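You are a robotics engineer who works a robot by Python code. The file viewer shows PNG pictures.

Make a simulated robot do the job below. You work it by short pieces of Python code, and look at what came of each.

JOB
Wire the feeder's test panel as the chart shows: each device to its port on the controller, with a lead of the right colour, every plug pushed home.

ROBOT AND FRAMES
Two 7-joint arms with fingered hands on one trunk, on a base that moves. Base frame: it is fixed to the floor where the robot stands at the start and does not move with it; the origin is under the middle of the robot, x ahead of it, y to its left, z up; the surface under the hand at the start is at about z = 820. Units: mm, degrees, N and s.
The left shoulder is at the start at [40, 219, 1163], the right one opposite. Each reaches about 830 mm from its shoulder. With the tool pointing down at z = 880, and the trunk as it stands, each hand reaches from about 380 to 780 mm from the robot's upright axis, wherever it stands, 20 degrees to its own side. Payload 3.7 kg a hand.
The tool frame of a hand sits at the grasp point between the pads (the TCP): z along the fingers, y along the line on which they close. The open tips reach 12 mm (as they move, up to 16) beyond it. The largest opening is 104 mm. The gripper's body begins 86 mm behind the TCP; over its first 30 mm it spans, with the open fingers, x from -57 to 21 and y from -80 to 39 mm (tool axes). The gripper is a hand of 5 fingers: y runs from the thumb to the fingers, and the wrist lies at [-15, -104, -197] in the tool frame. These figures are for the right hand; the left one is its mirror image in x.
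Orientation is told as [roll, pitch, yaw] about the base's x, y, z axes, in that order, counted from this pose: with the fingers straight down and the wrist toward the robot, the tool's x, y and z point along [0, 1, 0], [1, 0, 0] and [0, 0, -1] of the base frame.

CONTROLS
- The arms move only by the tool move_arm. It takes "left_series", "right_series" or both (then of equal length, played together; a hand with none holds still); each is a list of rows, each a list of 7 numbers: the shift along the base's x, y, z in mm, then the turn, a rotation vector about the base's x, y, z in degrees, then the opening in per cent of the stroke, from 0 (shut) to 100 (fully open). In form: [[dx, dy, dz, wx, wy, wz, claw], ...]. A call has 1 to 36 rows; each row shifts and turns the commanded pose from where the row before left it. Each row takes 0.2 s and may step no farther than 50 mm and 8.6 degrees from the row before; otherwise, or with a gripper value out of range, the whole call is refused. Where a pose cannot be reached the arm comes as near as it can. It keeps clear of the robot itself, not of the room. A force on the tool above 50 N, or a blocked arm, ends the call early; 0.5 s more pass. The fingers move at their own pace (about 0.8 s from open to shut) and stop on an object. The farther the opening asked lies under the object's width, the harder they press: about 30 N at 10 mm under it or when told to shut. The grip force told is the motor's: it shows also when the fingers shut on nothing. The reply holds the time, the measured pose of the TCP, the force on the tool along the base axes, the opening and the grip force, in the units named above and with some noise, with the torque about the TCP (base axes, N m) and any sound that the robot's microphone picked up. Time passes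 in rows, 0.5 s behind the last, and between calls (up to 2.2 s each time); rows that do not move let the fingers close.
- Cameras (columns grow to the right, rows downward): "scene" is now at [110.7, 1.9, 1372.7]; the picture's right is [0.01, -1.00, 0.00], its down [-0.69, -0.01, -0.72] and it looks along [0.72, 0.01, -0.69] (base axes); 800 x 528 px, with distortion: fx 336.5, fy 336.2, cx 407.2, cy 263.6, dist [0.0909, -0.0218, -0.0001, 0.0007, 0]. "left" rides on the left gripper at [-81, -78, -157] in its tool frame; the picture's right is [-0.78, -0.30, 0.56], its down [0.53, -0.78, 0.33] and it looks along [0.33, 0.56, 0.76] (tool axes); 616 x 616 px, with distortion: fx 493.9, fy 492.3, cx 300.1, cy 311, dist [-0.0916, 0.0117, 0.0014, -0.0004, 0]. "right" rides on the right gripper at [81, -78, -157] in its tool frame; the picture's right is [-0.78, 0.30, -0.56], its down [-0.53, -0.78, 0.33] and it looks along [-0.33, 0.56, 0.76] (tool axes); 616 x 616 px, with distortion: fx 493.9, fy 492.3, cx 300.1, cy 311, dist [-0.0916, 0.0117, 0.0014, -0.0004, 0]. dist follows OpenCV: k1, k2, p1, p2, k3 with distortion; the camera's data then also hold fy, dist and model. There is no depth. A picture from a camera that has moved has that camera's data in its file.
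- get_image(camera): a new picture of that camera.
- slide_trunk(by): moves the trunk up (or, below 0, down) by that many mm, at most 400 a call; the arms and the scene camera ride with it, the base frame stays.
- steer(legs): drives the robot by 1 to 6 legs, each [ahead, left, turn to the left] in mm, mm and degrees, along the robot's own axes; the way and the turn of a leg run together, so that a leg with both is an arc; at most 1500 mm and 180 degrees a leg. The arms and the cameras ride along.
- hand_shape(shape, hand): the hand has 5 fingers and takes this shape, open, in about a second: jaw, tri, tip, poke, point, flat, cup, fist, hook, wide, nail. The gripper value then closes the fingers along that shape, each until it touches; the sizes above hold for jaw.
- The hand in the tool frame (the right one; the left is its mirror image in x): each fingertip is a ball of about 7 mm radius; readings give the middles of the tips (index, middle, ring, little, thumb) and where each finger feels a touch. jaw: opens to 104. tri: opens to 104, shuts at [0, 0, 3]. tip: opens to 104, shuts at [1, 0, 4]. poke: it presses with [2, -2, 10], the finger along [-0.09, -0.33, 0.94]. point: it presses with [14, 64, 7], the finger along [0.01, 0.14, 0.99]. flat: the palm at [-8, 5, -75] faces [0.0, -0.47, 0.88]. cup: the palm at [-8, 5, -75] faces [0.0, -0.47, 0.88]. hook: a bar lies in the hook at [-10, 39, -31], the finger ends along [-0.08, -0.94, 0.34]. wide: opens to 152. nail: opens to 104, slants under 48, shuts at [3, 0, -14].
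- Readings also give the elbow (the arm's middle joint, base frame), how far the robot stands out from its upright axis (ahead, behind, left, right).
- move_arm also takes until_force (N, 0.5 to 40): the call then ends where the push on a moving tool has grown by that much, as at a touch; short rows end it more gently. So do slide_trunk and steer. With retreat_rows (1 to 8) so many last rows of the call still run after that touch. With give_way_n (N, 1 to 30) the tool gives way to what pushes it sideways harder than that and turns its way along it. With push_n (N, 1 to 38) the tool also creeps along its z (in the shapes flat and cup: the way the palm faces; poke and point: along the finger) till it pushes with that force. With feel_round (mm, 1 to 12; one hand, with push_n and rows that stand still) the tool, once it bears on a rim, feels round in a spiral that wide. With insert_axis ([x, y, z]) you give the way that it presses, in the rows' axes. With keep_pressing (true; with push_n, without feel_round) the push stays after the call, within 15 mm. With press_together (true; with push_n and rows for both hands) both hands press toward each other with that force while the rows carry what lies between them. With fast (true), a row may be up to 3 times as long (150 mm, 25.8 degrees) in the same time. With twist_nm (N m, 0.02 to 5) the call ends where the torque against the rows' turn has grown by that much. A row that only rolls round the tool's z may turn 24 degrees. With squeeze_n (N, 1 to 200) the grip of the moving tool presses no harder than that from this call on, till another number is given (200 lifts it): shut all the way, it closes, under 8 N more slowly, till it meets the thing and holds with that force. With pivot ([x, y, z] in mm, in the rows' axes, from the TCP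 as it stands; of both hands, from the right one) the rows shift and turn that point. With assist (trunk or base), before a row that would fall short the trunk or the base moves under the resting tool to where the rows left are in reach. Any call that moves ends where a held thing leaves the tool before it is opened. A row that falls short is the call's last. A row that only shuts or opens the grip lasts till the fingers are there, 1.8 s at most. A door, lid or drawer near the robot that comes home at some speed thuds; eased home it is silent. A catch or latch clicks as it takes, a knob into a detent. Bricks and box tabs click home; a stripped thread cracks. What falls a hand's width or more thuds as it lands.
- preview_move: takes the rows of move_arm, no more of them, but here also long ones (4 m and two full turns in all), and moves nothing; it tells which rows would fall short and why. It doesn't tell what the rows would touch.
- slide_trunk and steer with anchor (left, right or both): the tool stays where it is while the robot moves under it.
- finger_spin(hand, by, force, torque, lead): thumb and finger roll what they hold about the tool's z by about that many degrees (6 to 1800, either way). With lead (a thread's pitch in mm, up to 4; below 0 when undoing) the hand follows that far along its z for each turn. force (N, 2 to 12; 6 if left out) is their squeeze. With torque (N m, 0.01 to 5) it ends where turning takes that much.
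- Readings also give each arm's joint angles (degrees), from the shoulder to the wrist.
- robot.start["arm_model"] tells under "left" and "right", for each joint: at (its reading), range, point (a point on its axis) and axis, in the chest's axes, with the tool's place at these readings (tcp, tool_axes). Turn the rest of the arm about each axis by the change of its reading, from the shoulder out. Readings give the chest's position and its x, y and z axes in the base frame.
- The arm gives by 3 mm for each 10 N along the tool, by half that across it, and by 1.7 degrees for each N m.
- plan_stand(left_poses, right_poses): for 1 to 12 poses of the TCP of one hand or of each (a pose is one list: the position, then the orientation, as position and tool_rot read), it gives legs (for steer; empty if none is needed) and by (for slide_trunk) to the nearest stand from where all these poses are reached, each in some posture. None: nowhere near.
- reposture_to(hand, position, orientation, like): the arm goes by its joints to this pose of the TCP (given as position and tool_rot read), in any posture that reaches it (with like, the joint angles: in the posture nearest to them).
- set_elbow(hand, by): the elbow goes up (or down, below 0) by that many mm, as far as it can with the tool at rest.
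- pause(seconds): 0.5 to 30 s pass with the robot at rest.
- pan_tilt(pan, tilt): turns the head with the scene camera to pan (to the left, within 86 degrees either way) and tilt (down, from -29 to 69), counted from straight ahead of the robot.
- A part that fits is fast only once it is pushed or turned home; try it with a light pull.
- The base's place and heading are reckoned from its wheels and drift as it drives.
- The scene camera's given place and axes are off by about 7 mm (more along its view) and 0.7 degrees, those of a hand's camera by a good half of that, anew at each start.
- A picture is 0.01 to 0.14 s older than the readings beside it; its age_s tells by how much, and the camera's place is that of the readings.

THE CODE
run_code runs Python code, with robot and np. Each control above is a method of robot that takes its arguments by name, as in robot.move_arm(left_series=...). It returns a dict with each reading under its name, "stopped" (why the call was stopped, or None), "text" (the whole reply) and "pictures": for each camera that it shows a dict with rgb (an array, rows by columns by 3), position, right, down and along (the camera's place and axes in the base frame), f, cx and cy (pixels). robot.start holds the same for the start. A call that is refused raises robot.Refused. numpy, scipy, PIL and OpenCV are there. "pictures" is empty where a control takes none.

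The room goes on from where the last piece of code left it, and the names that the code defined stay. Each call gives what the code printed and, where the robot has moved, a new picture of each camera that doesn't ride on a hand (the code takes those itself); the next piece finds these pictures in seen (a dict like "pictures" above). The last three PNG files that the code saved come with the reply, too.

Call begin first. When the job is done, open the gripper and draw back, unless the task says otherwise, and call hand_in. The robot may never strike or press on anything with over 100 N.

Request:
begin()

```text
The code runs in /workdir/runs/start0.
time: 0.0
left_position: [439.8, 254.9, 1139.2]
left_tool_rot: [-0.1, 0.1, 0.1]
left_wrist_force: [0.2, -0.9, -0.3]
left_torque: [-0.02, -0.01, -0.02]
left_grip_width: 103.6
left_gripper_force: 0.1
left_shape: jaw
left_fingertips: [[-5.6, 57.5, 3.1], [10.6, 58.9, 4.3], [28.0, 60.6, 0.4], [43.1, 57.3, -19.5], [0.5, -59.5, 2.6]]
left_joint angles: [91.0, 59.8, -53.8, 119.0, 76.7, -101.6, 52.2]
left_elbow: [212.0, 482.9, 1175.4]
right_position: [353.2, -72.5, 1112.2]
right_tool_rot: [0.1, 0.1, 0.0]
right_wrist_force: [-0.5, 0.2, -0.1]
right_torque: [-0.02, 0.01, -0.01]
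right_grip_width: 103.8
right_gripper_force: 0.1
right_shape: jaw
right_fingertips: [[6.4, 57.9, 3.2], [-10.7, 58.6, 3.9], [-27.9, 59.2, 0.0], [-43.2, 57.6, -19.3], [-0.5, -59.5, 2.0]]
right_joint angles: [109.4, 32.4, -73.8, 131.9, -96.8, 104.7, -83.4]
right_elbow: [299.5, -370.9, 1261.9]
trunk travel left (down, up): [-400.0, 71.0]
robot x, y, heading: [-0.9, 1.9, 0.0]
stands out: [516.0, 344.0, 562.0, 440.0]
chest position: [0.9, 0.2, 1162.2]
chest axes: [[1.0, 0.0, -0.0017], [0.0, 1.0, -0.0009], [0.0017, 0.0009, 1.0]]
head pan, tilt: [0.5, 43.6]
at 0 s; pictures: scene
```

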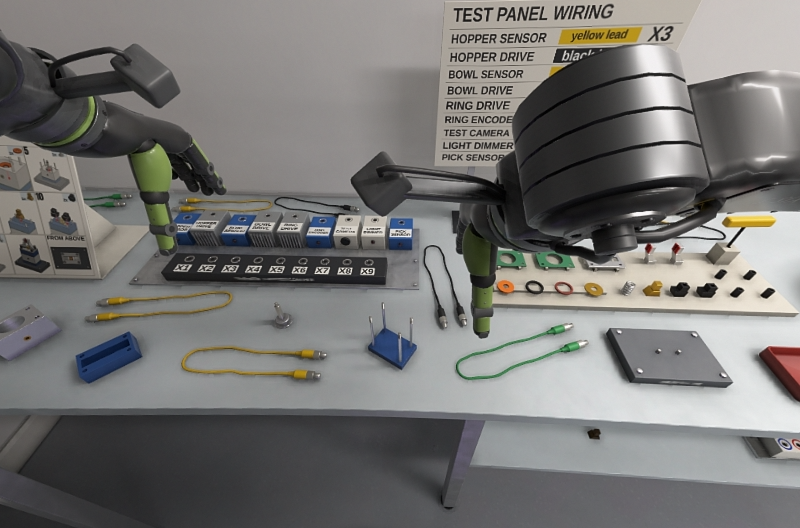

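```python
from PIL import Image
import cv2, json
print(robot.start.keys())
print(robot.start['arm_model'])
print([m for m in dir(robot) if not m.startswith('_')])
def save(p,name,scale=1,crop=None):
    a=p['rgb'] if isinstance(p,dict) else p
    im=Image.fromarray(a)
    if crop: im=im.crop(crop)
    if scale!=1: im=im.resize((int(im.width*scale),int(im.height*scale)),Image.LANCZOS)
    im.save(name)
for c in ['left','right']:
    r=robot.get_image(camera=c)
    p=r['pictures'][c]
    print({k:v for k,v in p.items() if k!='rgb'})
    save(p,c+'.png')
p=robot.start['pictures']['scene']
print({k:v for k,v in p.items() if k!='rgb'})
save(p,'s.png',3,(100,170,500,410))
```

```text
dict_keys(['stopped', 'text', 'time', 'left_position', 'left_tool_rot', 'left_wrist_force', 'left_torque', 'left_grip_width', 'left_gripper_force', 'left_shape', 'left_fingertips', 'left_joint angles', 'left_elbow', 'right_position', 'right_tool_rot', 'right_wrist_force', 'right_torque', 'right_grip_width', 'right_gripper_force', 'right_shape', 'right_fingertips', 'right_joint angles', 'right_elbow', 'trunk travel left (down, up)', 'robot x, y, heading', 'stands out', 'chest position', 'chest axes', 'head pan, tilt', 'pictures', 'arm_model'])
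{'left': {'at': [91.02, 59.83, -53.8, 118.98, 76.69, -101.65, 52.22], 'range': [[-66.0, 170.0], [-23.0, 147.0], [-147.0, 147.0], [2.0, 144.0], [-164.0, 164.0], [-115.0, 115.0], [-172.0, 172.0]], 'point': [[38.0, 149.6, 0.8], [38.0, 218.1, 0.8], [85.8, 300.4, 1.8], [211.1, 484.2, 16.3], [260.0, 422.9, 71.3], [331.0, 268.8, 175.4], [364.2, 268.8, 131.6]], 'axis': [[0.0, -1.0, -0.0009], [-0.0195, -0.0009, 0.9998], [-0.5025, -0.8645, -0.0106], [0.5262, -0.2962, -0.7971], [-0.3566, 0.7741, -0.5231], [-0.6301, -0.6127, -0.4771], [-0.6036, -0.0001, 0.7973]], 'slides': [False, False, False, False, False, False, False], 'tcp': [435.8, 253.8, -21.6], 'tool_axes': [[-0.0001, 1.0, 0.0001], [1.0, 0.0001, 0.0022], [0.0022, 0.0001, -1.0]]}, 'right': {'at': [109.45, 32.36, -73.75, 131.9, -96.85, 104.67, -83.43], 'range': [[-66.0, 170.0], [-23.0, 147.0], [-147.0, 147.0], [2.0, 144.0], [-164.0, 164.0], [-115.0, 115.0], [-172.0, 172.0]], 'point': [[38.0, -151.6, 0.5], [38.0, -220.1, 0.5], [113.7, -271.1, 27.3], [298.3, -373.8, 98.7], [292.8, -280.9, 121.5], [244.8, -89.6, 148.6], [278.0, -89.5, 104.8]], 'axis': [[0.0, -1.0, -0.0009], [0.3346, 0.0008, -0.9424], [0.796, -0.5355, 0.2822], [-0.4624, -0.2371, 0.8544], [-0.2409, 0.9609, 0.1363], [-0.7921, -0.1135, -0.5997], [0.6035, 0.0007, -0.7974]], 'slides': [False, False, False, False, False, False, False], 'tcp': [349.7, -74.4, -48.4], 'tool_axes': [[0.0003, 1.0, 0.0011], [1.0, -0.0003, 0.0021], [0.0021, 0.0011, -1.0]]}}
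['Refused', 'start']
{'position': array([ 363. ,  174.8, 1296.1]), 'right': array([-0.2971, -0.7767, -0.5554]), 'down': array([-0.7774,  0.5344, -0.3316]), 'along': array([ 0.5544,  0.3332, -0.7627]), 'f': 493.9, 'cx': 300.1, 'cy': 311.0, 'fy': 492.3, 'dist': array([-0.0916,  0.0117,  0.0014, -0.0004,  0.    ]), 'model': 'radial', 'age_s': 0.051}
{'position': array([ 275.4,    7.7, 1270.7]), 'right': array([ 0.2954, -0.7754,  0.5582]), 'down': array([-0.7783, -0.5341, -0.33  ]), 'along': array([ 0.5541, -0.337 , -0.7612]), 'f': 493.9, 'cx': 300.1, 'cy': 311.0, 'fy': 492.3, 'dist': array([-0.0916,  0.0117,  0.0014, -0.0004,  0.    ]), 'model': 'radial', 'age_s': 0.023}
{'position': array([ 110.7,    1.9, 1372.7]), 'right': array([ 8.5e-03, -1.0e+00,  8.0e-04]), 'down': array([-0.6909, -0.0064, -0.7229]), 'along': array([ 0.7229,  0.0055, -0.6909]), 'f': 336.5, 'cx': 407.2, 'cy': 263.6, 'fy': 336.2, 'dist': array([ 0.0909, -0.0218, -0.0001,  0.0007,  0.    ]), 'model': 'radial', 'age_s': 0.03}
at 0 s; pictures: left.png, right.png, s.png
```

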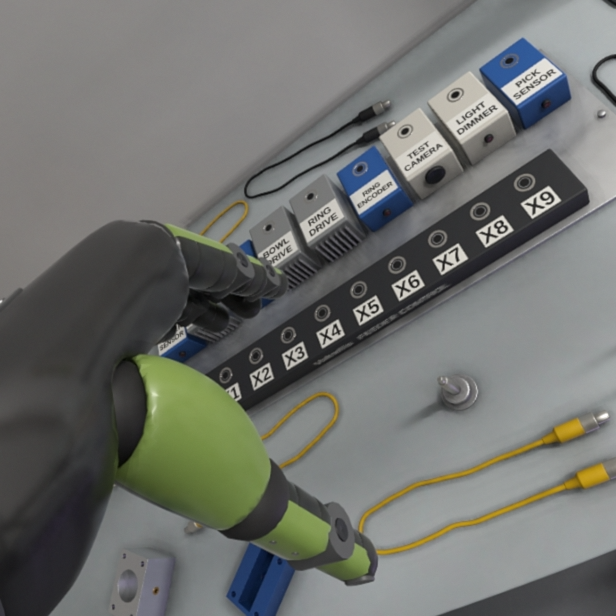

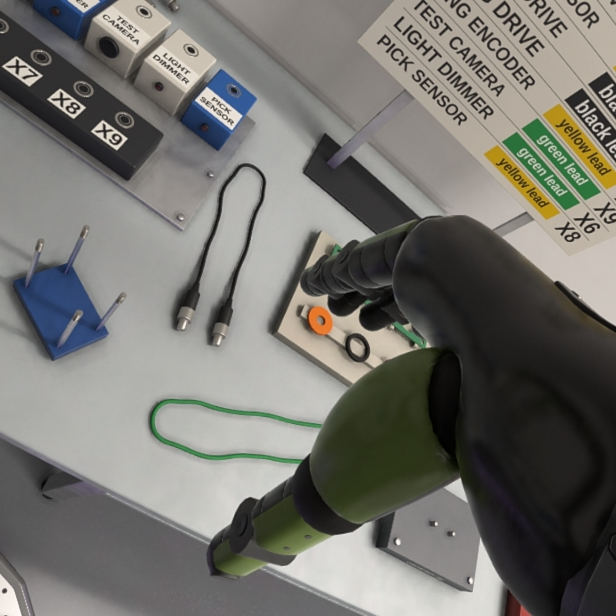

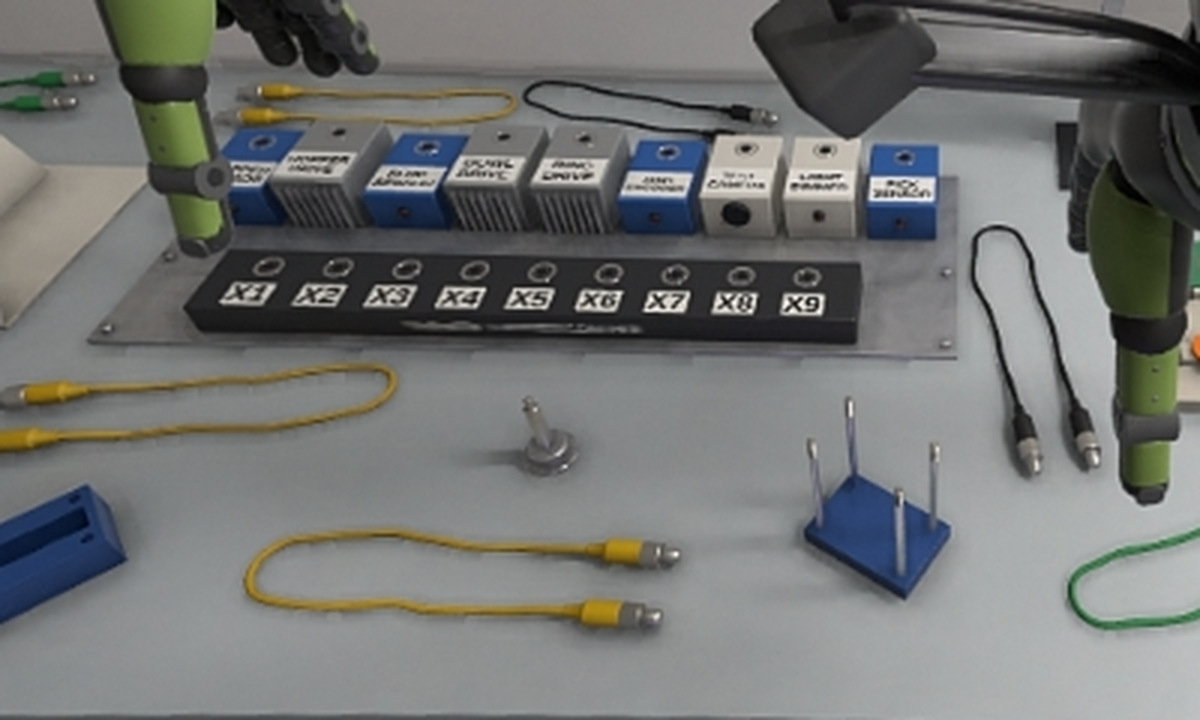

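```python
import time,datetime
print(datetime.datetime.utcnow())
r=robot.move_arm(right_series=[[0,-40,0,0,0,0,100]]*8, left_series=[[-8,25,0,0,0,0,100]]*8)
print(r['text'])
r=robot.pan_tilt(pan=-10,tilt=20)
p=robot.get_image(camera='scene')['pictures']['scene']; save(p,'a.png',2)
r=robot.pan_tilt(pan=35,tilt=40)
p=robot.get_image(camera='scene')['pictures']['scene']; save(p,'b.png',2)
r=robot.pan_tilt(pan=-30,tilt=40)
p=robot.get_image(camera='scene')['pictures']['scene']; save(p,'c.png',2)
r=robot.pan_tilt(pan=0,tilt=43)
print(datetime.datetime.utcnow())
```

```text
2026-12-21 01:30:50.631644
time: 2.7
left_position: [374.7, 455.5, 1139.8]
left_tool_rot: [-0.1, 0.1, 0.1]
left_wrist_force: [0.7, -0.5, 0.4]
left_torque: [0.0, 0.0, -0.02]
left_grip_width: 103.6
left_gripper_force: 0.2
left_shape: jaw
left_fingertips: [[-5.6, 57.5, 3.1], [10.6, 58.9, 4.3], [28.0, 60.6, 0.4], [43.1, 57.3, -19.5], [0.5, -59.5, 2.6]]
left_joint angles: [82.1, 94.3, -47.4, 110.0, 92.2, -87.0, 16.9]
left_elbow: [33.7, 539.3, 1178.2]
right_position: [350.0, -391.8, 1112.5]
right_tool_rot: [0.1, 0.0, 0.0]
right_wrist_force: [-0.3, 0.3, -0.5]
right_torque: [0.0, 0.02, 0.01]
right_grip_width: 103.8
right_gripper_force: 0.1
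right_shape: jaw
right_fingertips: [[6.4, 57.9, 3.2], [-10.7, 58.6, 3.9], [-27.9, 59.2, 0.0], [-43.2, 57.6, -19.3], [-0.5, -59.5, 2.0]]
right_joint angles: [101.2, 95.8, -67.3, 125.2, -89.7, 86.1, -150.1]
right_elbow: [24.3, -536.6, 1167.9]
left joints allow a turn about the tool's z of: [80.0, -50.0]
right joints allow a turn about the tool's z of: [50.0, -10.0]
trunk travel left (down, up): [-400.0, 71.0]
robot x, y, heading: [-0.9, 1.9, 0.0]
stands out: [450.0, 345.0, 597.0, 602.0]
chest position: [-0.0, 0.5, 1163.1]
chest axes: [[1.0, 0.0, 0.0], [0.0, 1.0, -0.0001], [0.0, 0.0001, 1.0]]
head pan, tilt: [0.5, 43.6]
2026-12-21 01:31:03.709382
at 9 s; pictures: scene, a.png, b.png, c.png
```

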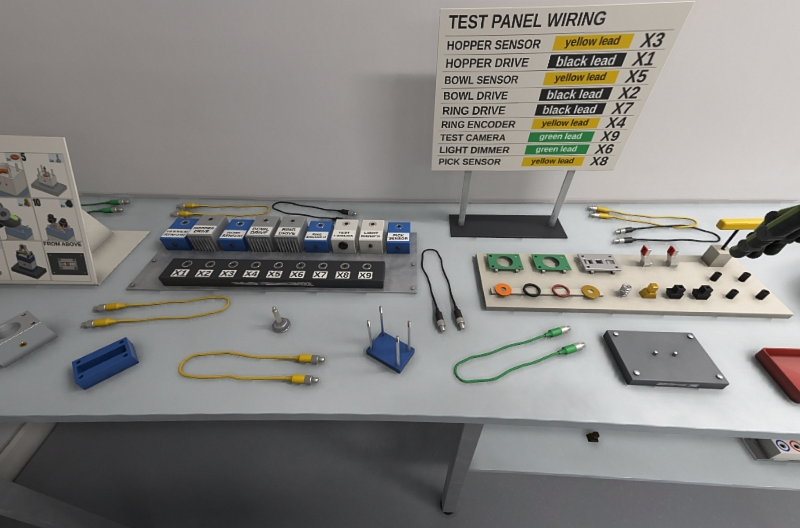

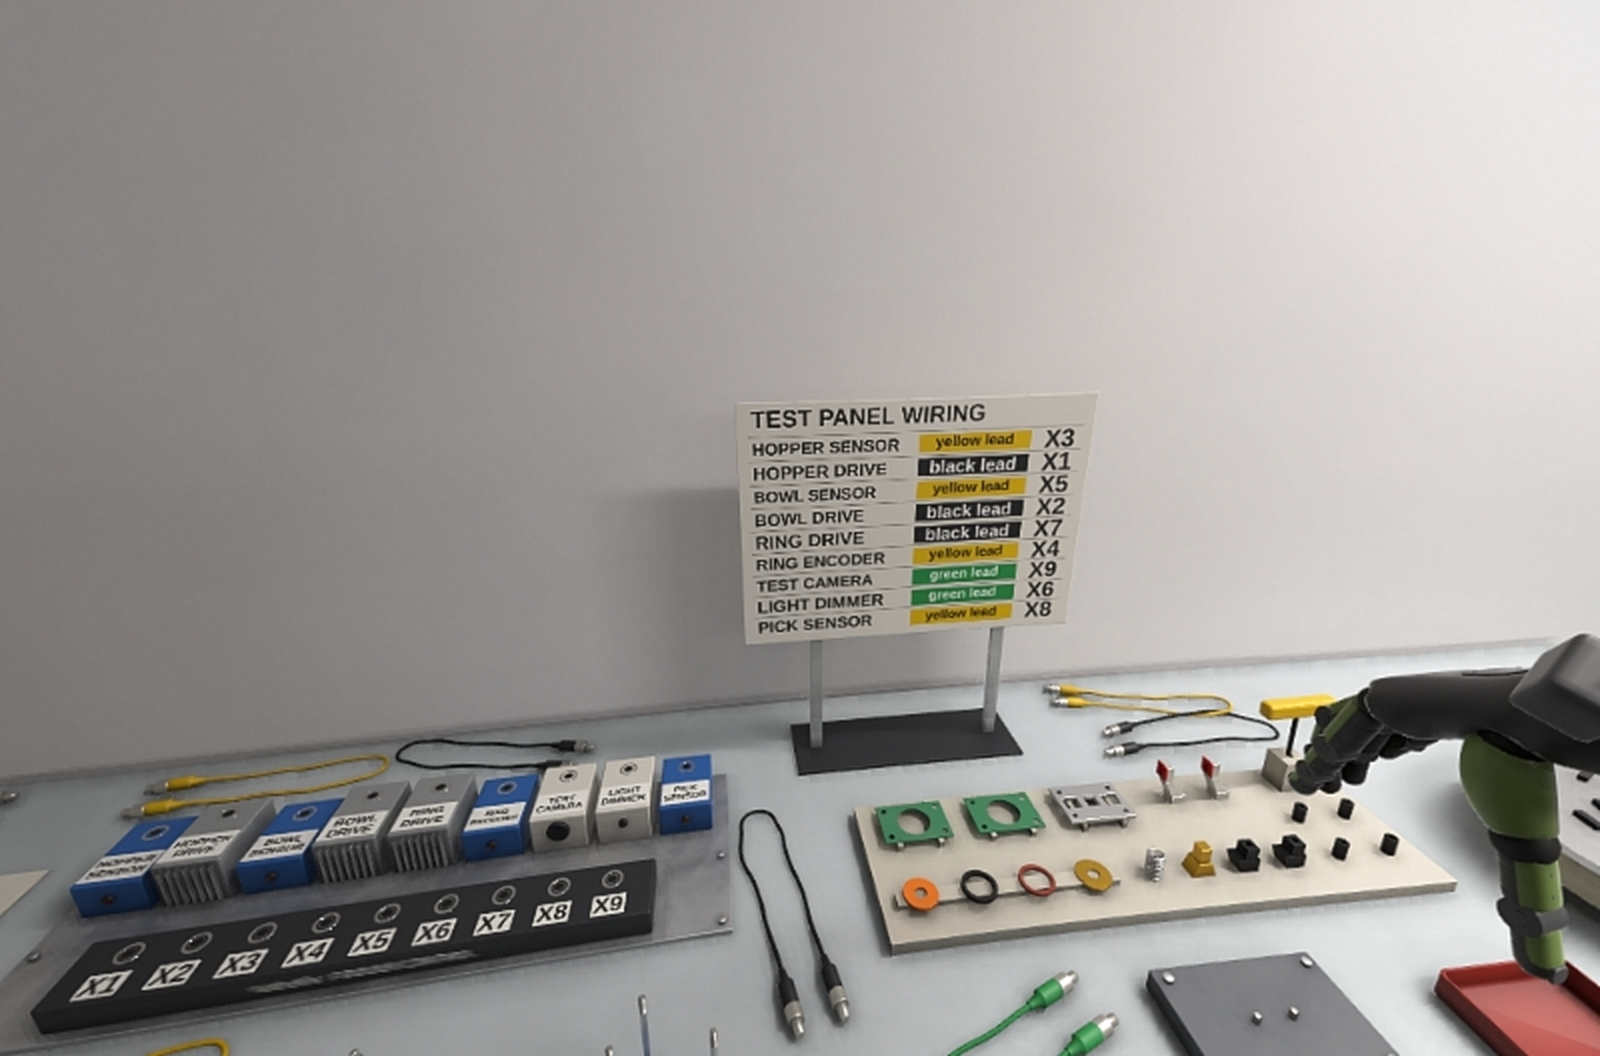

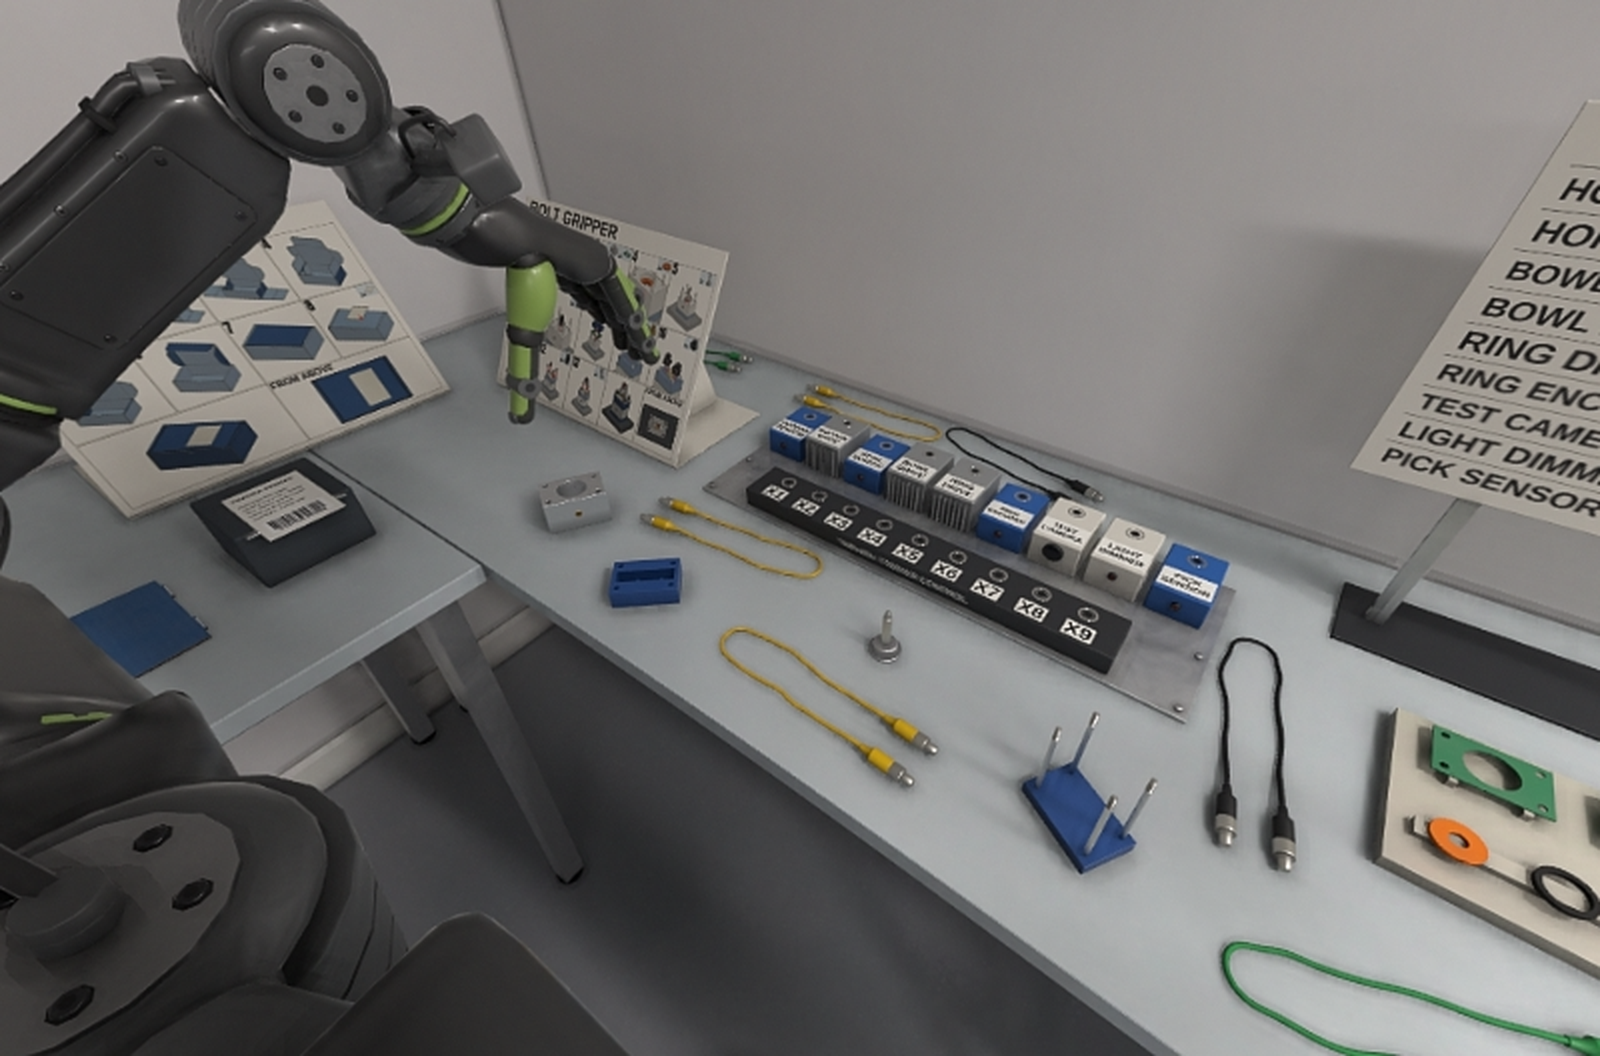

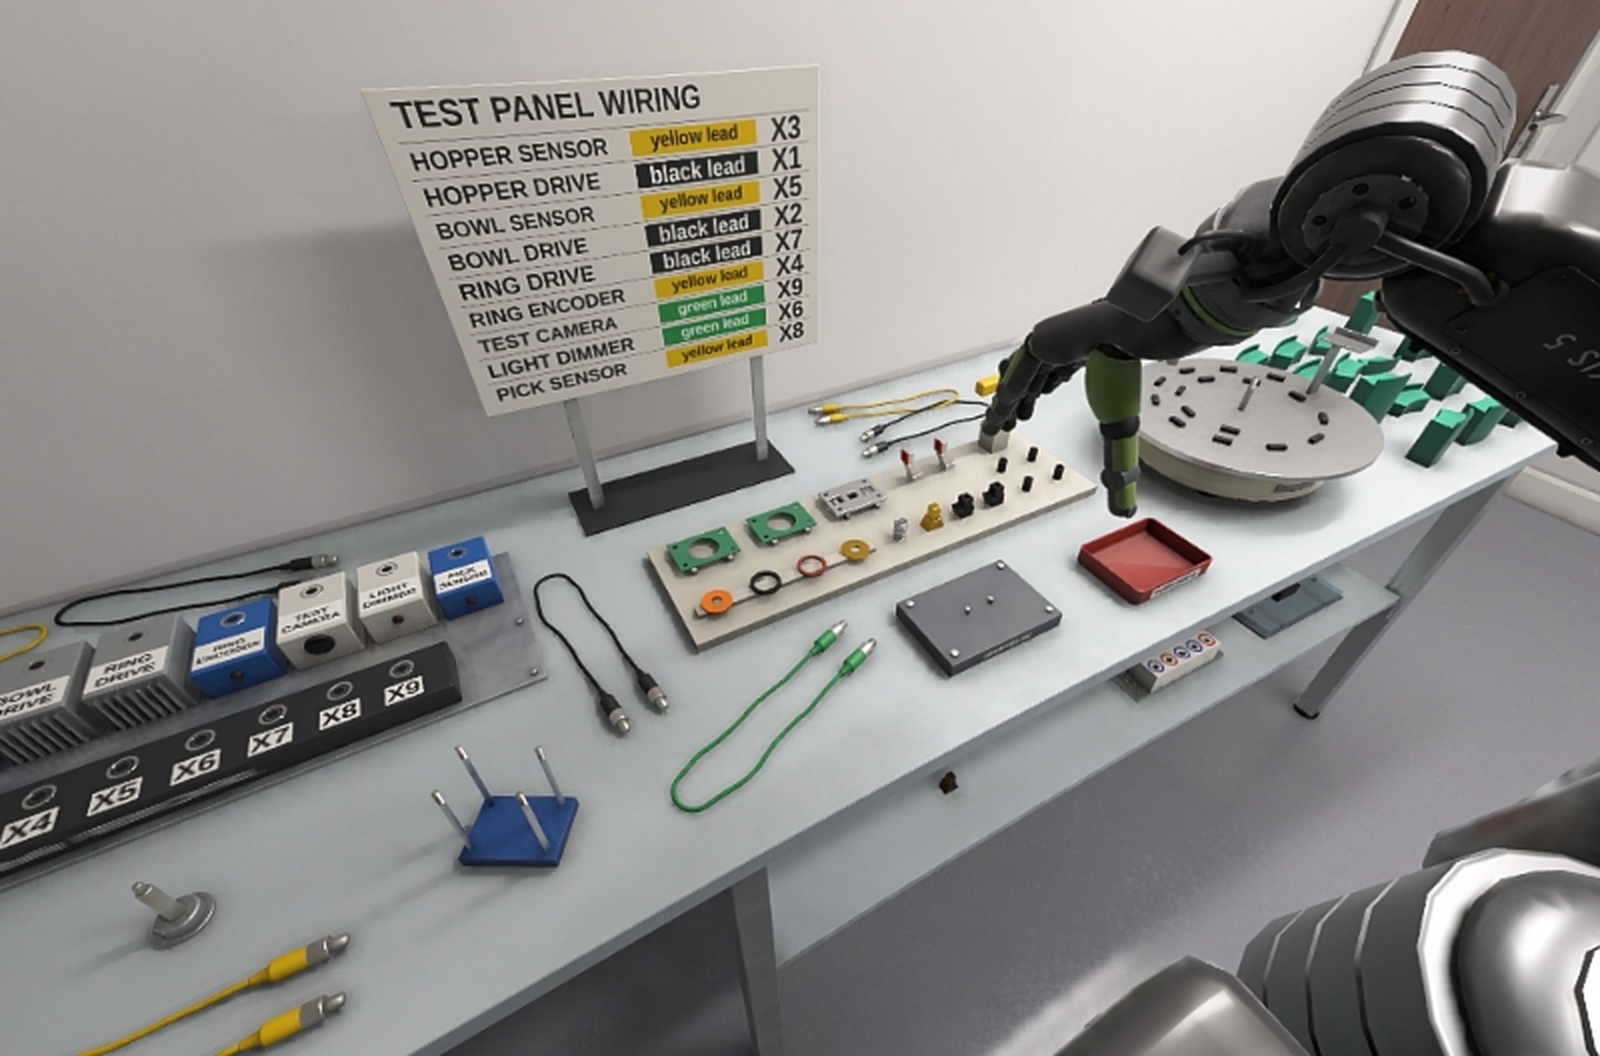

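```python
lib = r'''
import numpy as np, cv2, time, pickle
from PIL import Image, ImageDraw
from scipy.spatial.transform import Rotation as Rot, Slerp
from scipy.optimize import least_squares
np.set_printoptions(precision=2,suppress=True,linewidth=150)
A=lambda *a: np.array(a[0] if len(a)==1 else a,float)
R0=np.array([[0,1,0],[1,0,0],[0,0,-1.]]).T
def rpy2R(r): return Rot.from_euler('xyz',r,degrees=True).as_matrix()@R0
def R2rpy(R): return Rot.from_matrix(R@R0.T).as_euler('xyz',degrees=True)
def rv(v): return Rot.from_rotvec(np.radians(v)).as_matrix()
def unit(v): v=np.array(v,float); return v/np.linalg.norm(v)
def save(p,name,scale=1,crop=None):
    a=p['rgb'] if isinstance(p,dict) else p
    im=Image.fromarray(a)
    if crop is not None: im=im.crop(tuple(int(c) for c in crop))
    if scale!=1: im=im.resize((int(im.width*scale),int(im.height*scale)),Image.BICUBIC)
    im.save(name)
def KD(p): return np.array([[p['f'],0,p['cx']],[0,p['fy'],p['cy']],[0,0,1]]),np.array(p['dist'],float)
def camR(p): return np.array([p['right'],p['down'],p['along']]).T
def ray(p,uv):
    K,D=KD(p)
    n=cv2.undistortPointsIter(np.array([[uv]],float),K,D,None,None,(3,50,1e-9))[0,0]
    return unit(camR(p)@A(n[0],n[1],1))
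def onz(p,uv,z):
    d=ray(p,uv); o=np.array(p['position']); return o+d*(z-o[2])/d[2]
def proj(p,X):
    K,D=KD(p); X=np.atleast_2d(np.array(X,float))
    c=(X-p['position'])@camR(p)
    x=c[:,0]/c[:,2]; y=c[:,1]/c[:,2]; r2=x*x+y*y
    k=1+D[0]*r2+D[1]*r2*r2+D[4]*r2**3
    xd=x*k+2*D[2]*x*y+D[3]*(r2+2*x*x); yd=y*k+D[2]*(r2+2*y*y)+2*D[3]*x*y
    o=np.stack([K[0,0]*xd+K[0,2],K[1,1]*yd+K[1,2]],1)
    return o[0] if len(o)==1 else o
def tri(obs):
    M=np.zeros((3,3));b=np.zeros(3)
    for p,uv in obs:
        d=ray(p,uv);P=np.eye(3)-np.outer(d,d);M+=P;b+=P@p['position']
    X=np.linalg.solve(M,b)
    return X,[np.round(proj(p,X)-uv,1) for p,uv in obs]
def ortho(p,x0,x1,y0,y1,z,s=3,grid=0):
    # top view: up = +x, left = +y
    xs=np.arange(x1,x0,-1/s); ys=np.arange(y1,y0,-1/s)
    X,Y=np.meshgrid(xs,ys,indexing='ij')
    P=np.stack([X.ravel(),Y.ravel(),np.full(X.size,z)],1)
    uv=proj(p,P); c=(P-p['position'])@camR(p)
    bad=(c[:,2]<=0)|(np.hypot(c[:,0],c[:,1])>1.7*c[:,2]); uv[bad]=-100
    uv=uv.reshape(*X.shape,2).astype(np.float32)
    im=cv2.remap(p['rgb'],uv[...,0],uv[...,1],cv2.INTER_CUBIC)
    if grid:
        im=np.ascontiguousarray(im); ov=im.copy()
        for x in np.arange(np.ceil(x0/grid)*grid,x1,grid):
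            v=int(round((x1-x)*s)); cv2.line(ov,(0,v),(im.shape[1],v),(255,0,0),1); cv2.putText(im,str(int(x)),(2,v-2),0,0.4,(255,0,0),1); cv2.putText(ov,str(int(x)),(2,v-2),0,0.4,(255,0,0),1)
        for y in np.arange(np.ceil(y0/grid)*grid,y1,grid):
            u=int(round((y1-y)*s)); cv2.line(ov,(u,0),(u,im.shape[0]),(255,0,0),1); cv2.putText(im,str(int(y)),(u+2,12),0,0.4,(255,0,0),1); cv2.putText(ov,str(int(y)),(u+2,12),0,0.4,(255,0,0),1)
        im=cv2.addWeighted(im,0.7,ov,0.3,0)
    return im
'''
open('lib.py','w').write(lib); exec(lib)
S0=seen['scene']
save(ortho(S0,300,950,-800,850,820,1,50),'o.png')
pl=robot.start['pictures']['scene']
```

```text
at 9 s; pictures: o.png
```

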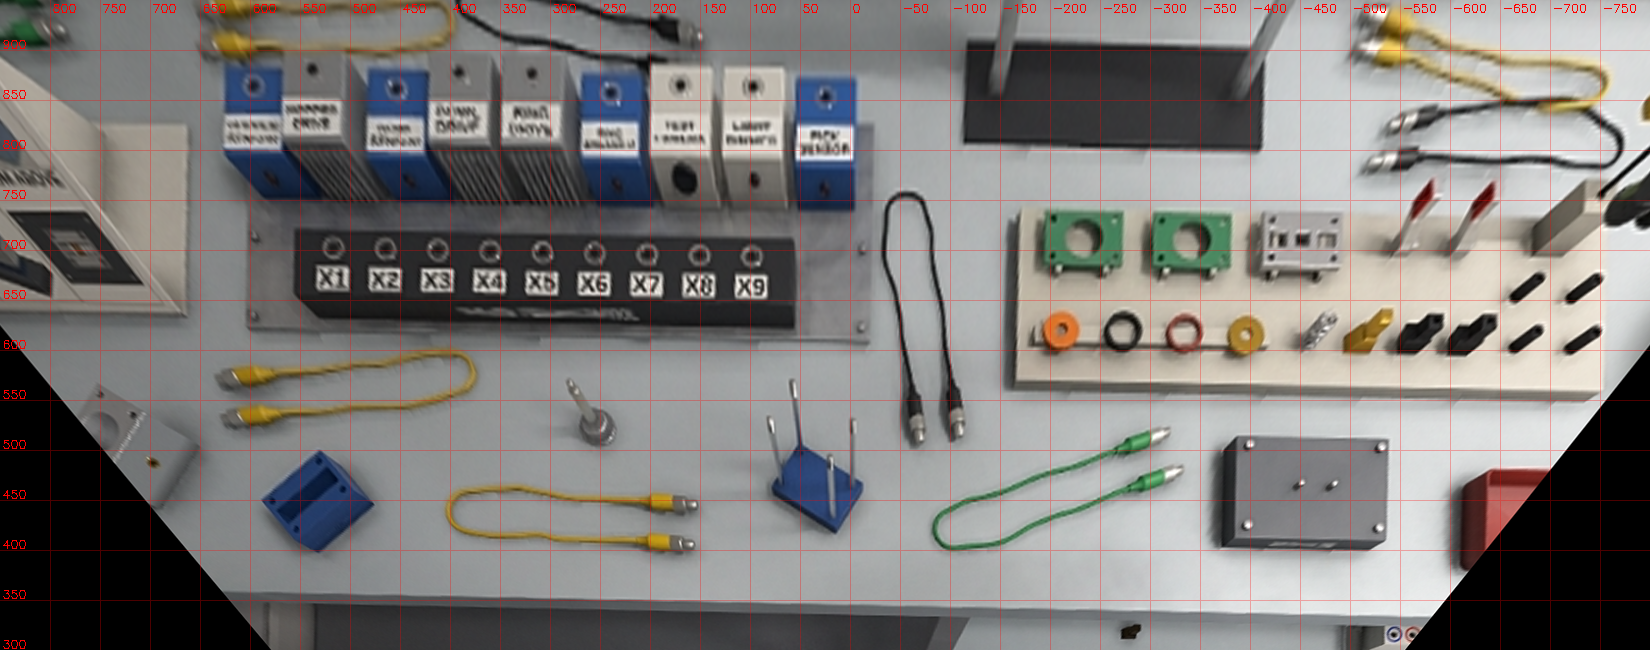

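```python
lib2 = r'''
ST={}
OPEN={'left':100,'right':100}
def upd(r):
    for k,v in r.items():
        if k not in('pictures',): ST[k]=v
    return r
def pose(h): return A(ST[h+'_position']), rpy2R(ST[h+'_tool_rot'])
def brief(h=None):
    for k in ([h] if h else ['left','right']):
        print(k,'p',ST[k+'_position'],'rot',ST[k+'_tool_rot'],'F',ST[k+'_wrist_force'],'w',ST[k+'_grip_width'],'gf',ST[k+'_gripper_force'],'q',np.round(ST[k+'_joint angles']).astype(int).tolist(),'stop',ST.get('stopped'))
def mv(h,rows,**kw):
    rows=[[float(x) for x in r] for r in rows]
    r=upd(robot.move_arm(**{h+'_series':rows},**kw)); OPEN[h]=rows[-1][6]
    return r
def mkrows(p0,Ra,p1,Rb,op,step=30,astep=6,nmin=1):
    d=A(p1)-p0; w=np.degrees(Rot.from_matrix(Rb@Ra.T).as_rotvec())
    n=int(max(nmin,np.ceil(np.linalg.norm(d)/step),np.ceil(np.linalg.norm(w)/astep)))
    return [list(d/n)+list(w/n)+[op]]*n
def pic(c):
    r=robot.get_image(camera=c); p=r['pictures'][c]
    for k,v in r.items():
        if k not in('pictures','text','stopped'): ST[k]=v
    if c!='scene' and c+'_position' in r: p['tcp']=A(r[c+'_position']); p['R']=rpy2R(r[c+'_tool_rot'])
    return p
'''
open('lib2.py','w').write(lib2); exec(lib2)
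r=robot.get_image(camera='left'); print(r.keys()); print(r['text'])
r=upd(robot.move_arm(right_series=[[10,35,0,0,0,0,100]]*8))
ims=[]
for sh in ['tip','tri','nail','jaw']:
    r=upd(robot.hand_shape(shape=sh,hand='right'))
    for o in [40,14]:
        r=mv('right',[[0,0,0,0,0,0,o]]*2)
        print(sh,o,r['right_grip_width'],r['right_fingertips'])
    ims.append(pic('right')['rgb'])
save(np.vstack([np.hstack(ims[:2]),np.hstack(ims[2:])]),'a.png')
print(r['text'])
```

```text
dict_keys(['stopped', 'text', 'taken', 'pictures'])
taken
tip 40 41.0 [[0.0, 27.7, 3.8], [-8.4, -4.7, -46.5], [-24.8, -7.3, -54.9], [-37.3, -8.2, -61.9], [-0.1, -28.0, 3.4]]
tip 14 16.1 [[0.3, 14.4, 4.5], [-8.4, -4.7, -46.5], [-24.8, -7.3, -54.9], [-35.7, -8.8, -61.9], [0.0, -14.8, 2.6]]
tri 40 39.8 [[9.4, 26.7, 4.4], [-8.5, 27.6, 4.9], [-24.8, -7.3, -54.9], [-36.9, -8.1, -60.6], [-0.8, -29.4, 3.2]]
tri 14 13.0 [[7.5, 14.3, 4.6], [-8.6, 14.0, 4.0], [-24.8, -7.3, -54.9], [-35.9, -8.1, -61.7], [0.0, -15.9, 3.7]]
nail 40 41.8 [[1.4, 27.3, -13.4], [-9.2, -4.0, -46.7], [-24.8, -7.3, -54.9], [-35.9, -8.1, -61.7], [0.9, -29.1, -14.9]]
nail 14 14.3 [[2.4, 13.8, -13.7], [-9.2, -4.0, -46.7], [-24.8, -7.3, -54.9], [-36.5, -7.9, -62.1], [2.3, -15.2, -14.6]]
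jaw 40 41.8 [[6.0, 27.5, 4.1], [-10.4, 28.3, 3.6], [-27.4, 28.6, 0.1], [-42.8, 30.3, -12.0], [0.2, -28.5, 2.2]]
jaw 14 13.5 [[6.1, 12.1, 2.6], [-11.1, 12.5, 3.2], [-28.2, 14.9, 1.3], [-42.7, 17.1, -11.0], [0.1, -10.6, 1.9]]
time: 27.6
left_position: [375.3, 456.3, 1139.0]
left_tool_rot: [-0.1, 0.1, 0.1]
left_wrist_force: [0.1, 0.9, 0.7]
left_mean force: [-0.08, -0.16, -0.23]
left_torque: [-0.02, 0.0, 0.02]
left_grip_width: 103.6
left_gripper_force: 0.2
left_shape: jaw
left_fingertips: [[-5.6, 57.5, 3.1], [10.6, 58.9, 4.3], [28.0, 60.6, 0.4], [43.1, 57.3, -19.5], [0.5, -59.5, 2.6]]
left_joint angles: [82.3, 94.0, -47.0, 109.8, 92.1, -87.6, 17.0]
left_elbow: [35.4, 537.4, 1175.1]
right_position: [431.6, -115.5, 1115.3]
right_tool_rot: [-0.1, 0.0, 0.0]
right_wrist_force: [0.0, 0.2, -0.1]
right_mean force: [0.0, 0.06, -0.26]
right_torque: [0.01, 0.01, -0.03]
right_grip_width: 13.5
right_gripper_force: 0.0
right_shape: jaw
right_fingertips: [[6.1, 12.1, 2.6], [-11.1, 12.5, 3.2], [-28.2, 14.9, 1.3], [-42.7, 17.1, -11.0], [0.1, -10.6, 1.9]]
right_joint angles: [105.7, 40.7, -75.7, 121.1, -103.7, 98.3, -102.6]
right_elbow: [281.7, -410.1, 1237.4]
right joints allow a turn about the tool's z of: [310.0, -50.0]
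trunk travel left (down, up): [-400.0, 71.0]
robot x, y, heading: [-0.9, 1.9, 0.0]
stands out: [485.0, 345.0, 599.0, 478.0]
chest position: [0.5, 1.3, 1160.0]
chest axes: [[1.0, 0.0, -0.0011], [0.0, 1.0, -0.0013], [0.0011, 0.0013, 1.0]]
head pan, tilt: [0.1, 43.0]
at 28 s; pictures: scene, a.png
```

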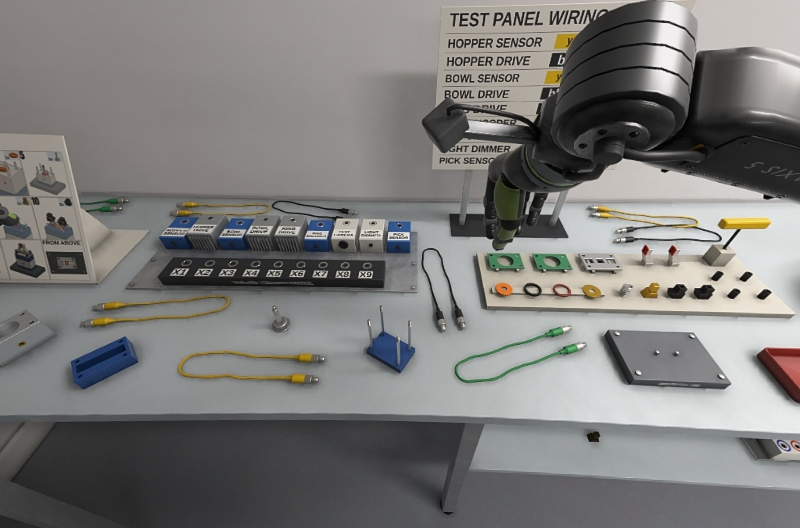

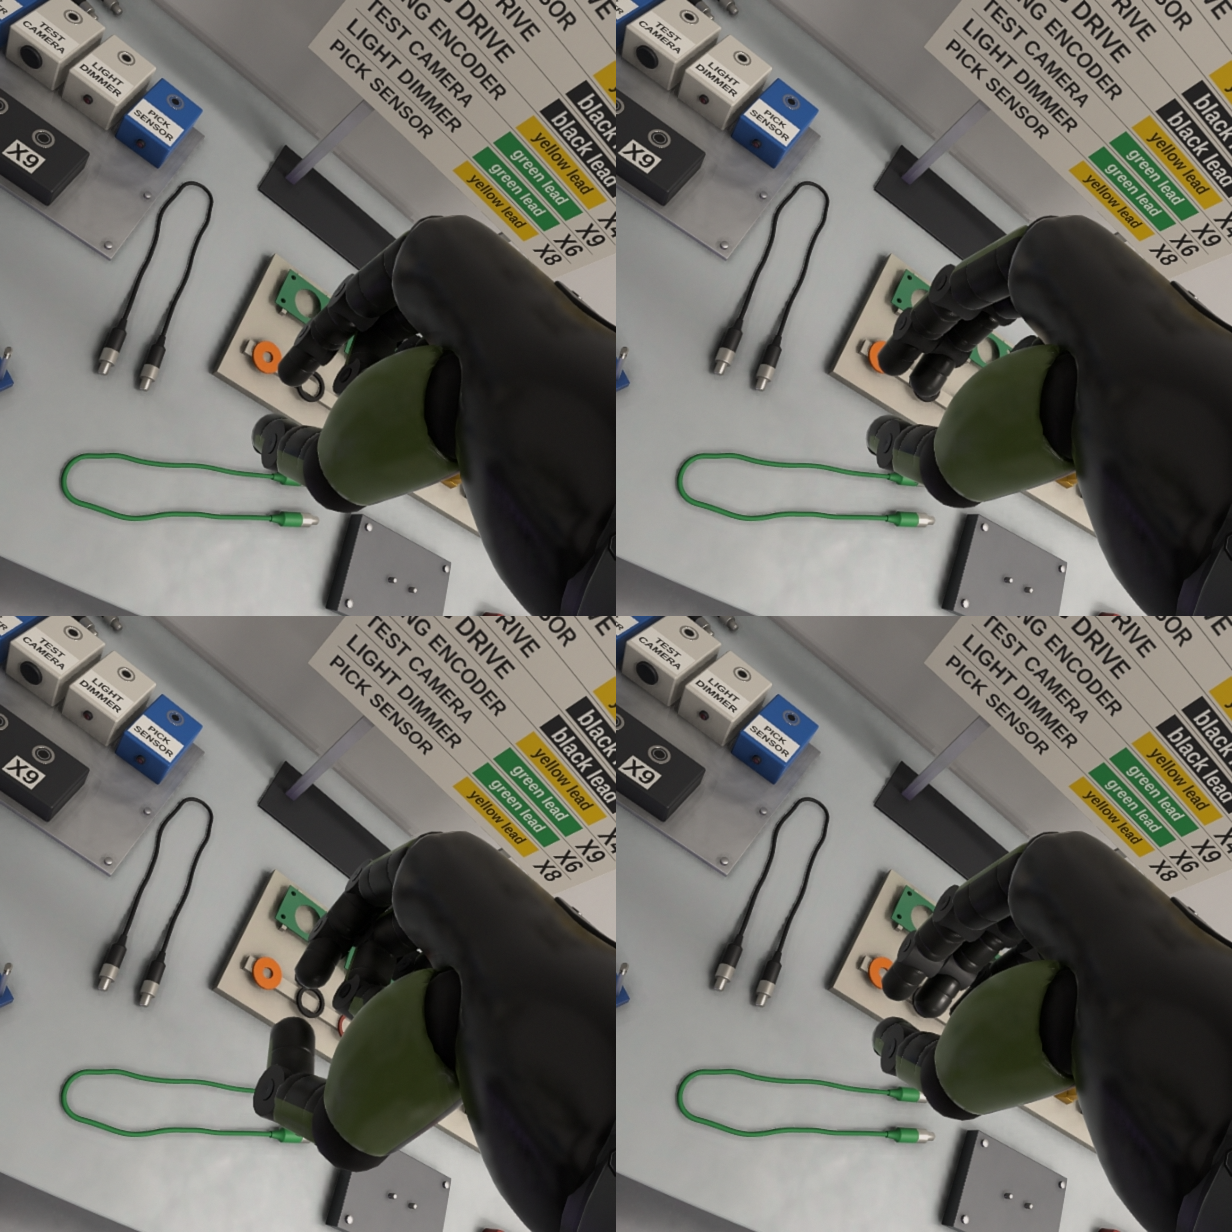

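```python
lib2=lib2.replace('''    for k,v in r.items():
        if k not in('pictures','text','stopped'): ST[k]=v
    if c!='scene' and c+'_position' in r: p['tcp']=A(r[c+'_position']); p['R']=rpy2R(r[c+'_tool_rot'])
''','''    if c!='scene': p['tcp'],p['R']=pose(c)
''')
st=dict(ST); op=dict(OPEN)
open('lib2.py','w').write(lib2); exec(lib2); ST.update(st); OPEN.update(op)
r=mv('left',[[5,-30,10,0,0,0,100]]*10)
brief()
robot.pan_tilt(pan=60,tilt=45); a=pic('scene')
robot.pan_tilt(pan=0,tilt=69); b=pic('scene')
robot.pan_tilt(pan=85,tilt=60); c=pic('scene')
robot.pan_tilt(pan=45,tilt=25); d=pic('scene')
save(np.vstack([np.hstack([a['rgb'],b['rgb']]),np.hstack([c['rgb'],d['rgb']])]),'a.png')
robot.pan_tilt(pan=20,tilt=43)
```

```text
left p [423.5, 155.7, 1239.0] rot [-0.1, 0.1, 0.1] F [0.5, -0.9, 0.8] w 103.6 gf 0.0 q [122, 43, -74, 108, 90, -103, 65] stop None
right p [432.1, -116.7, 1115.4] rot [-0.1, 0.1, -0.1] F [-0.7, -0.1, 0.1] w 13.6 gf 0.1 q [106, 41, -76, 122, -104, 98, -102] stop None
at 39 s; pictures: scene, a.png
```

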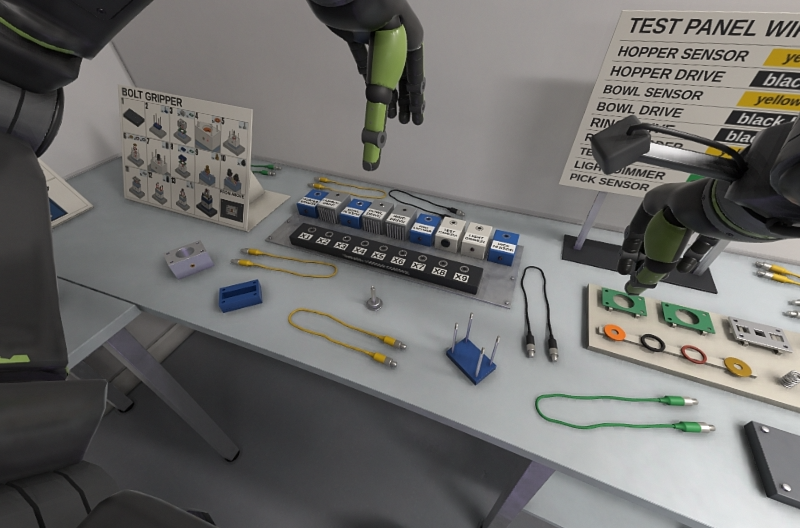

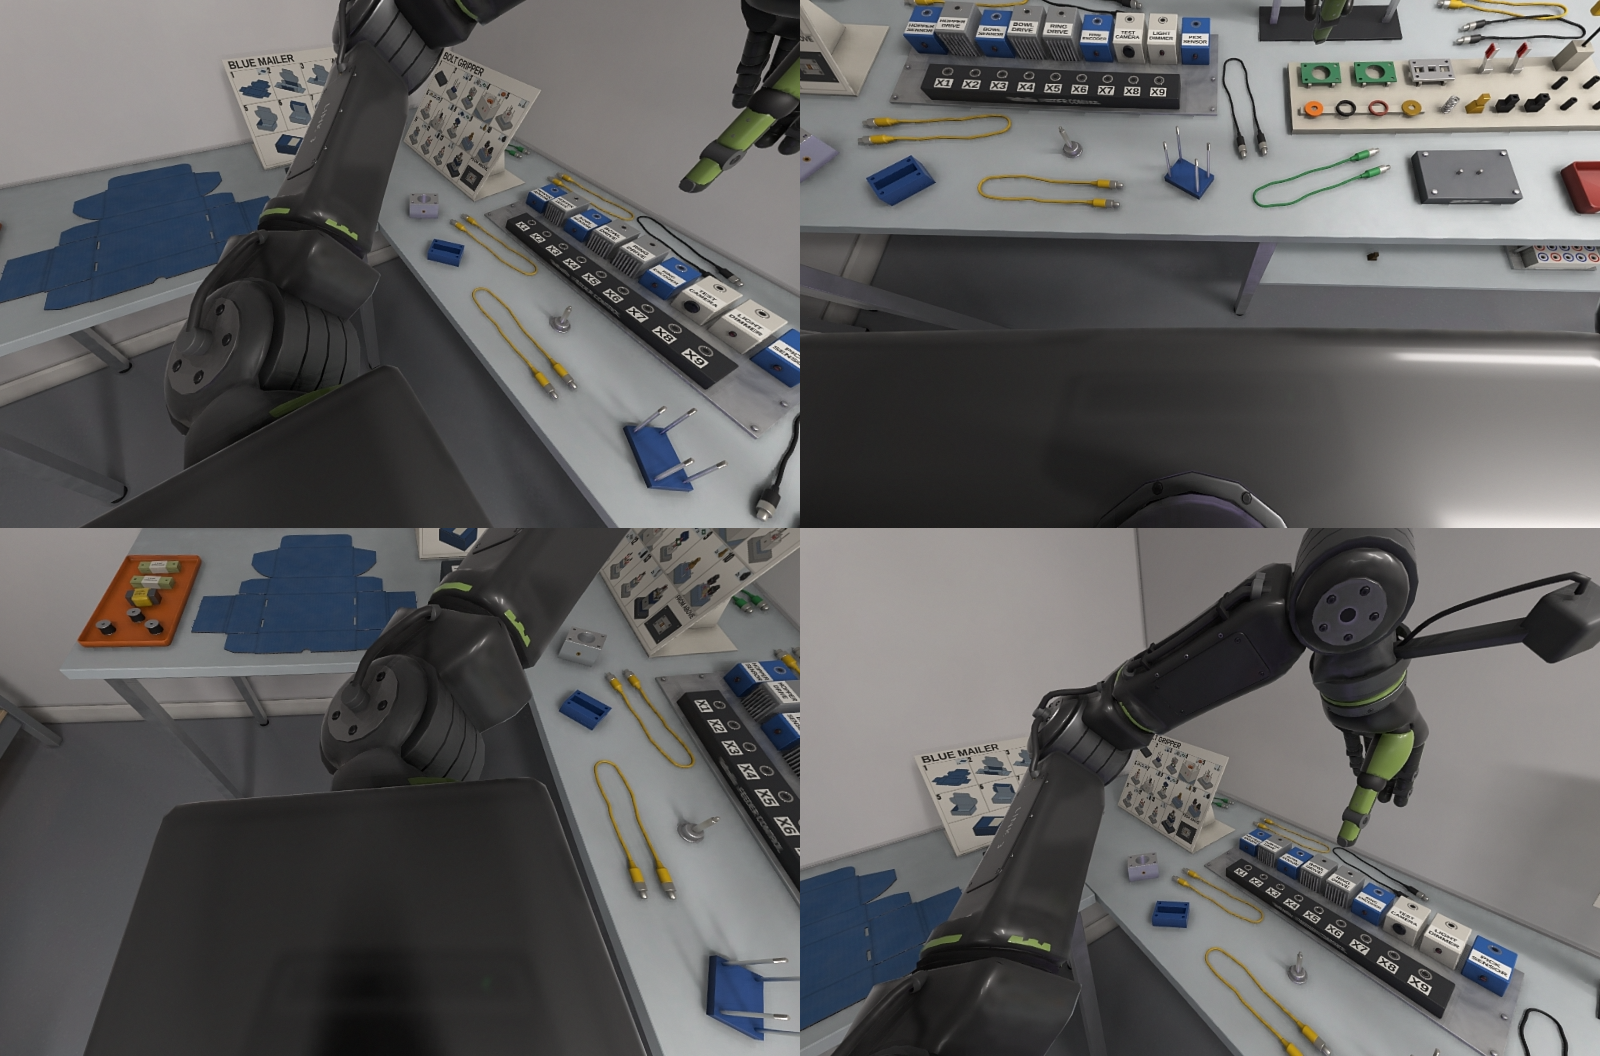

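```python
lib3=r'''
AM=robot.start['arm_model']
def chest(): return A(ST['chest position']), A(ST['chest axes']).T
def rod(a,t):
    K=np.array([[0,-a[2],a[1]],[a[2],0,-a[0]],[-a[1],a[0],0]]); return np.eye(3)+np.sin(t)*K+(1-np.cos(t))*K@K
_M={h:(A(AM[h]['at']),A(AM[h]['point']),A([unit(a) for a in AM[h]['axis']]),A(AM[h]['tcp']),A(AM[h]['tool_axes']).T,A(AM[h]['range'])) for h in AM}
def fk(h,q,ch=None,full=False):
    at,P,AX,t,T,_=_M[h]
    p,R=ch if ch is not None else chest()
    p=p.copy();R=R.copy(); pts=[];axs=[]
    for i in range(7):
        pts.append(p+R@P[i]); axs.append(R@AX[i])
        Q=rod(AX[i],np.radians(q[i]-at[i])); p=p+R@(P[i]-Q@P[i]); R=R@Q
    if full: return p+R@t,R@T,A(pts),A(axs)
    return p+R@t,R@T
def ik(h,p,R,q0,ch=None,marg=4,it=80):
    rg=_M[h][5]; q=np.clip(A(q0),rg[:,0]+marg,rg[:,1]-marg)
    for k in range(it):
        t,T,pts,ax=fk(h,q,ch,True)
        e=np.r_[(p-t)/200,Rot.from_matrix(R@T.T).as_rotvec()]
        if np.linalg.norm(e)<1e-3: break
        J=np.vstack([np.cross(ax,t-pts).T/200,ax.T])
        free=np.ones(7)
        for _ in range(3):
            Jf=J*free; dq=np.degrees(Jf.T@np.linalg.solve(Jf@Jf.T+0.003*np.eye(6),e))
            hit=((q<=rg[:,0]+marg+1e-6)&(dq<0))|((q>=rg[:,1]-marg-1e-6)&(dq>0))
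            if not hit.any(): break
            free[hit]=0
        m=np.abs(dq).max()
        if m>15: dq*=15/m
        q=np.clip(q+dq,rg[:,0]+marg,rg[:,1]-marg)
    return q,np.linalg.norm(e)*200
def margin(h,q): rg=_M[h][5]; return np.minimum(q-rg[:,0],rg[:,1]-q).min()
'''
open('lib3.py','w').write(lib3); exec(lib3)
for h in ['left','right']:
    t,T,pts,ax=fk(h,ST[h+'_joint angles'],full=True); print(t,pose(h)[0],R2rpy(T)); print(pts)
for P in [[930,600,830,0,0,0],[930,850,830,0,0,0],[930,170,830,0,0,0]]:
    print(robot.plan_stand(left_poses=[P])['text'])
print(robot.plan_stand(right_poses=[[920,-520,830,0,0,0]])['text'])
print('side bench',onz(c,(100,144),820),onz(c,(320,140),820))
```

```text
[ 420.9   153.63 1240.01] [ 423.5  155.7 1239. ] [ 0.01  0.11 -0.05]
[[  39.9   149.   1164.64]
 [  39.93  217.5  1164.65]
 [  99.48  281.91 1201.6 ]
 [ 246.46  417.92 1299.53]
 [ 278.83  344.   1351.12]
 [ 316.94  168.74 1437.45]
 [ 349.96  168.7  1393.51]]
[ 429.12 -118.37 1116.72] [ 432.1 -116.7 1115.4] [-0.03  0.05 -0.07]
[[  39.9  -152.2  1164.31]
 [  39.91 -220.7  1164.3 ]
 [ 109.37 -282.81 1183.45]
 [ 282.53 -412.96 1236.35]
 [ 308.41 -325.75 1266.44]
 [ 324.79 -133.14 1314.05]
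 [ 357.87 -133.16 1270.16]]
legs: [[375.0, 225.0, 0.0]]
by: 0.0
legs: [[375.0, 450.0, 0.0]]
by: 0.0
legs: [[225.0, 150.0, 0.0], [0.0, 0.0, -30.0]]
by: 0.0
legs: [[300.0, -450.0, 0.0], [0.0, 0.0, 15.0]]
by: 0.0
side bench [-573.01  726.91  820.  ] [-114.18  714.91  820.  ]
at 39 s; pictures: scene
```

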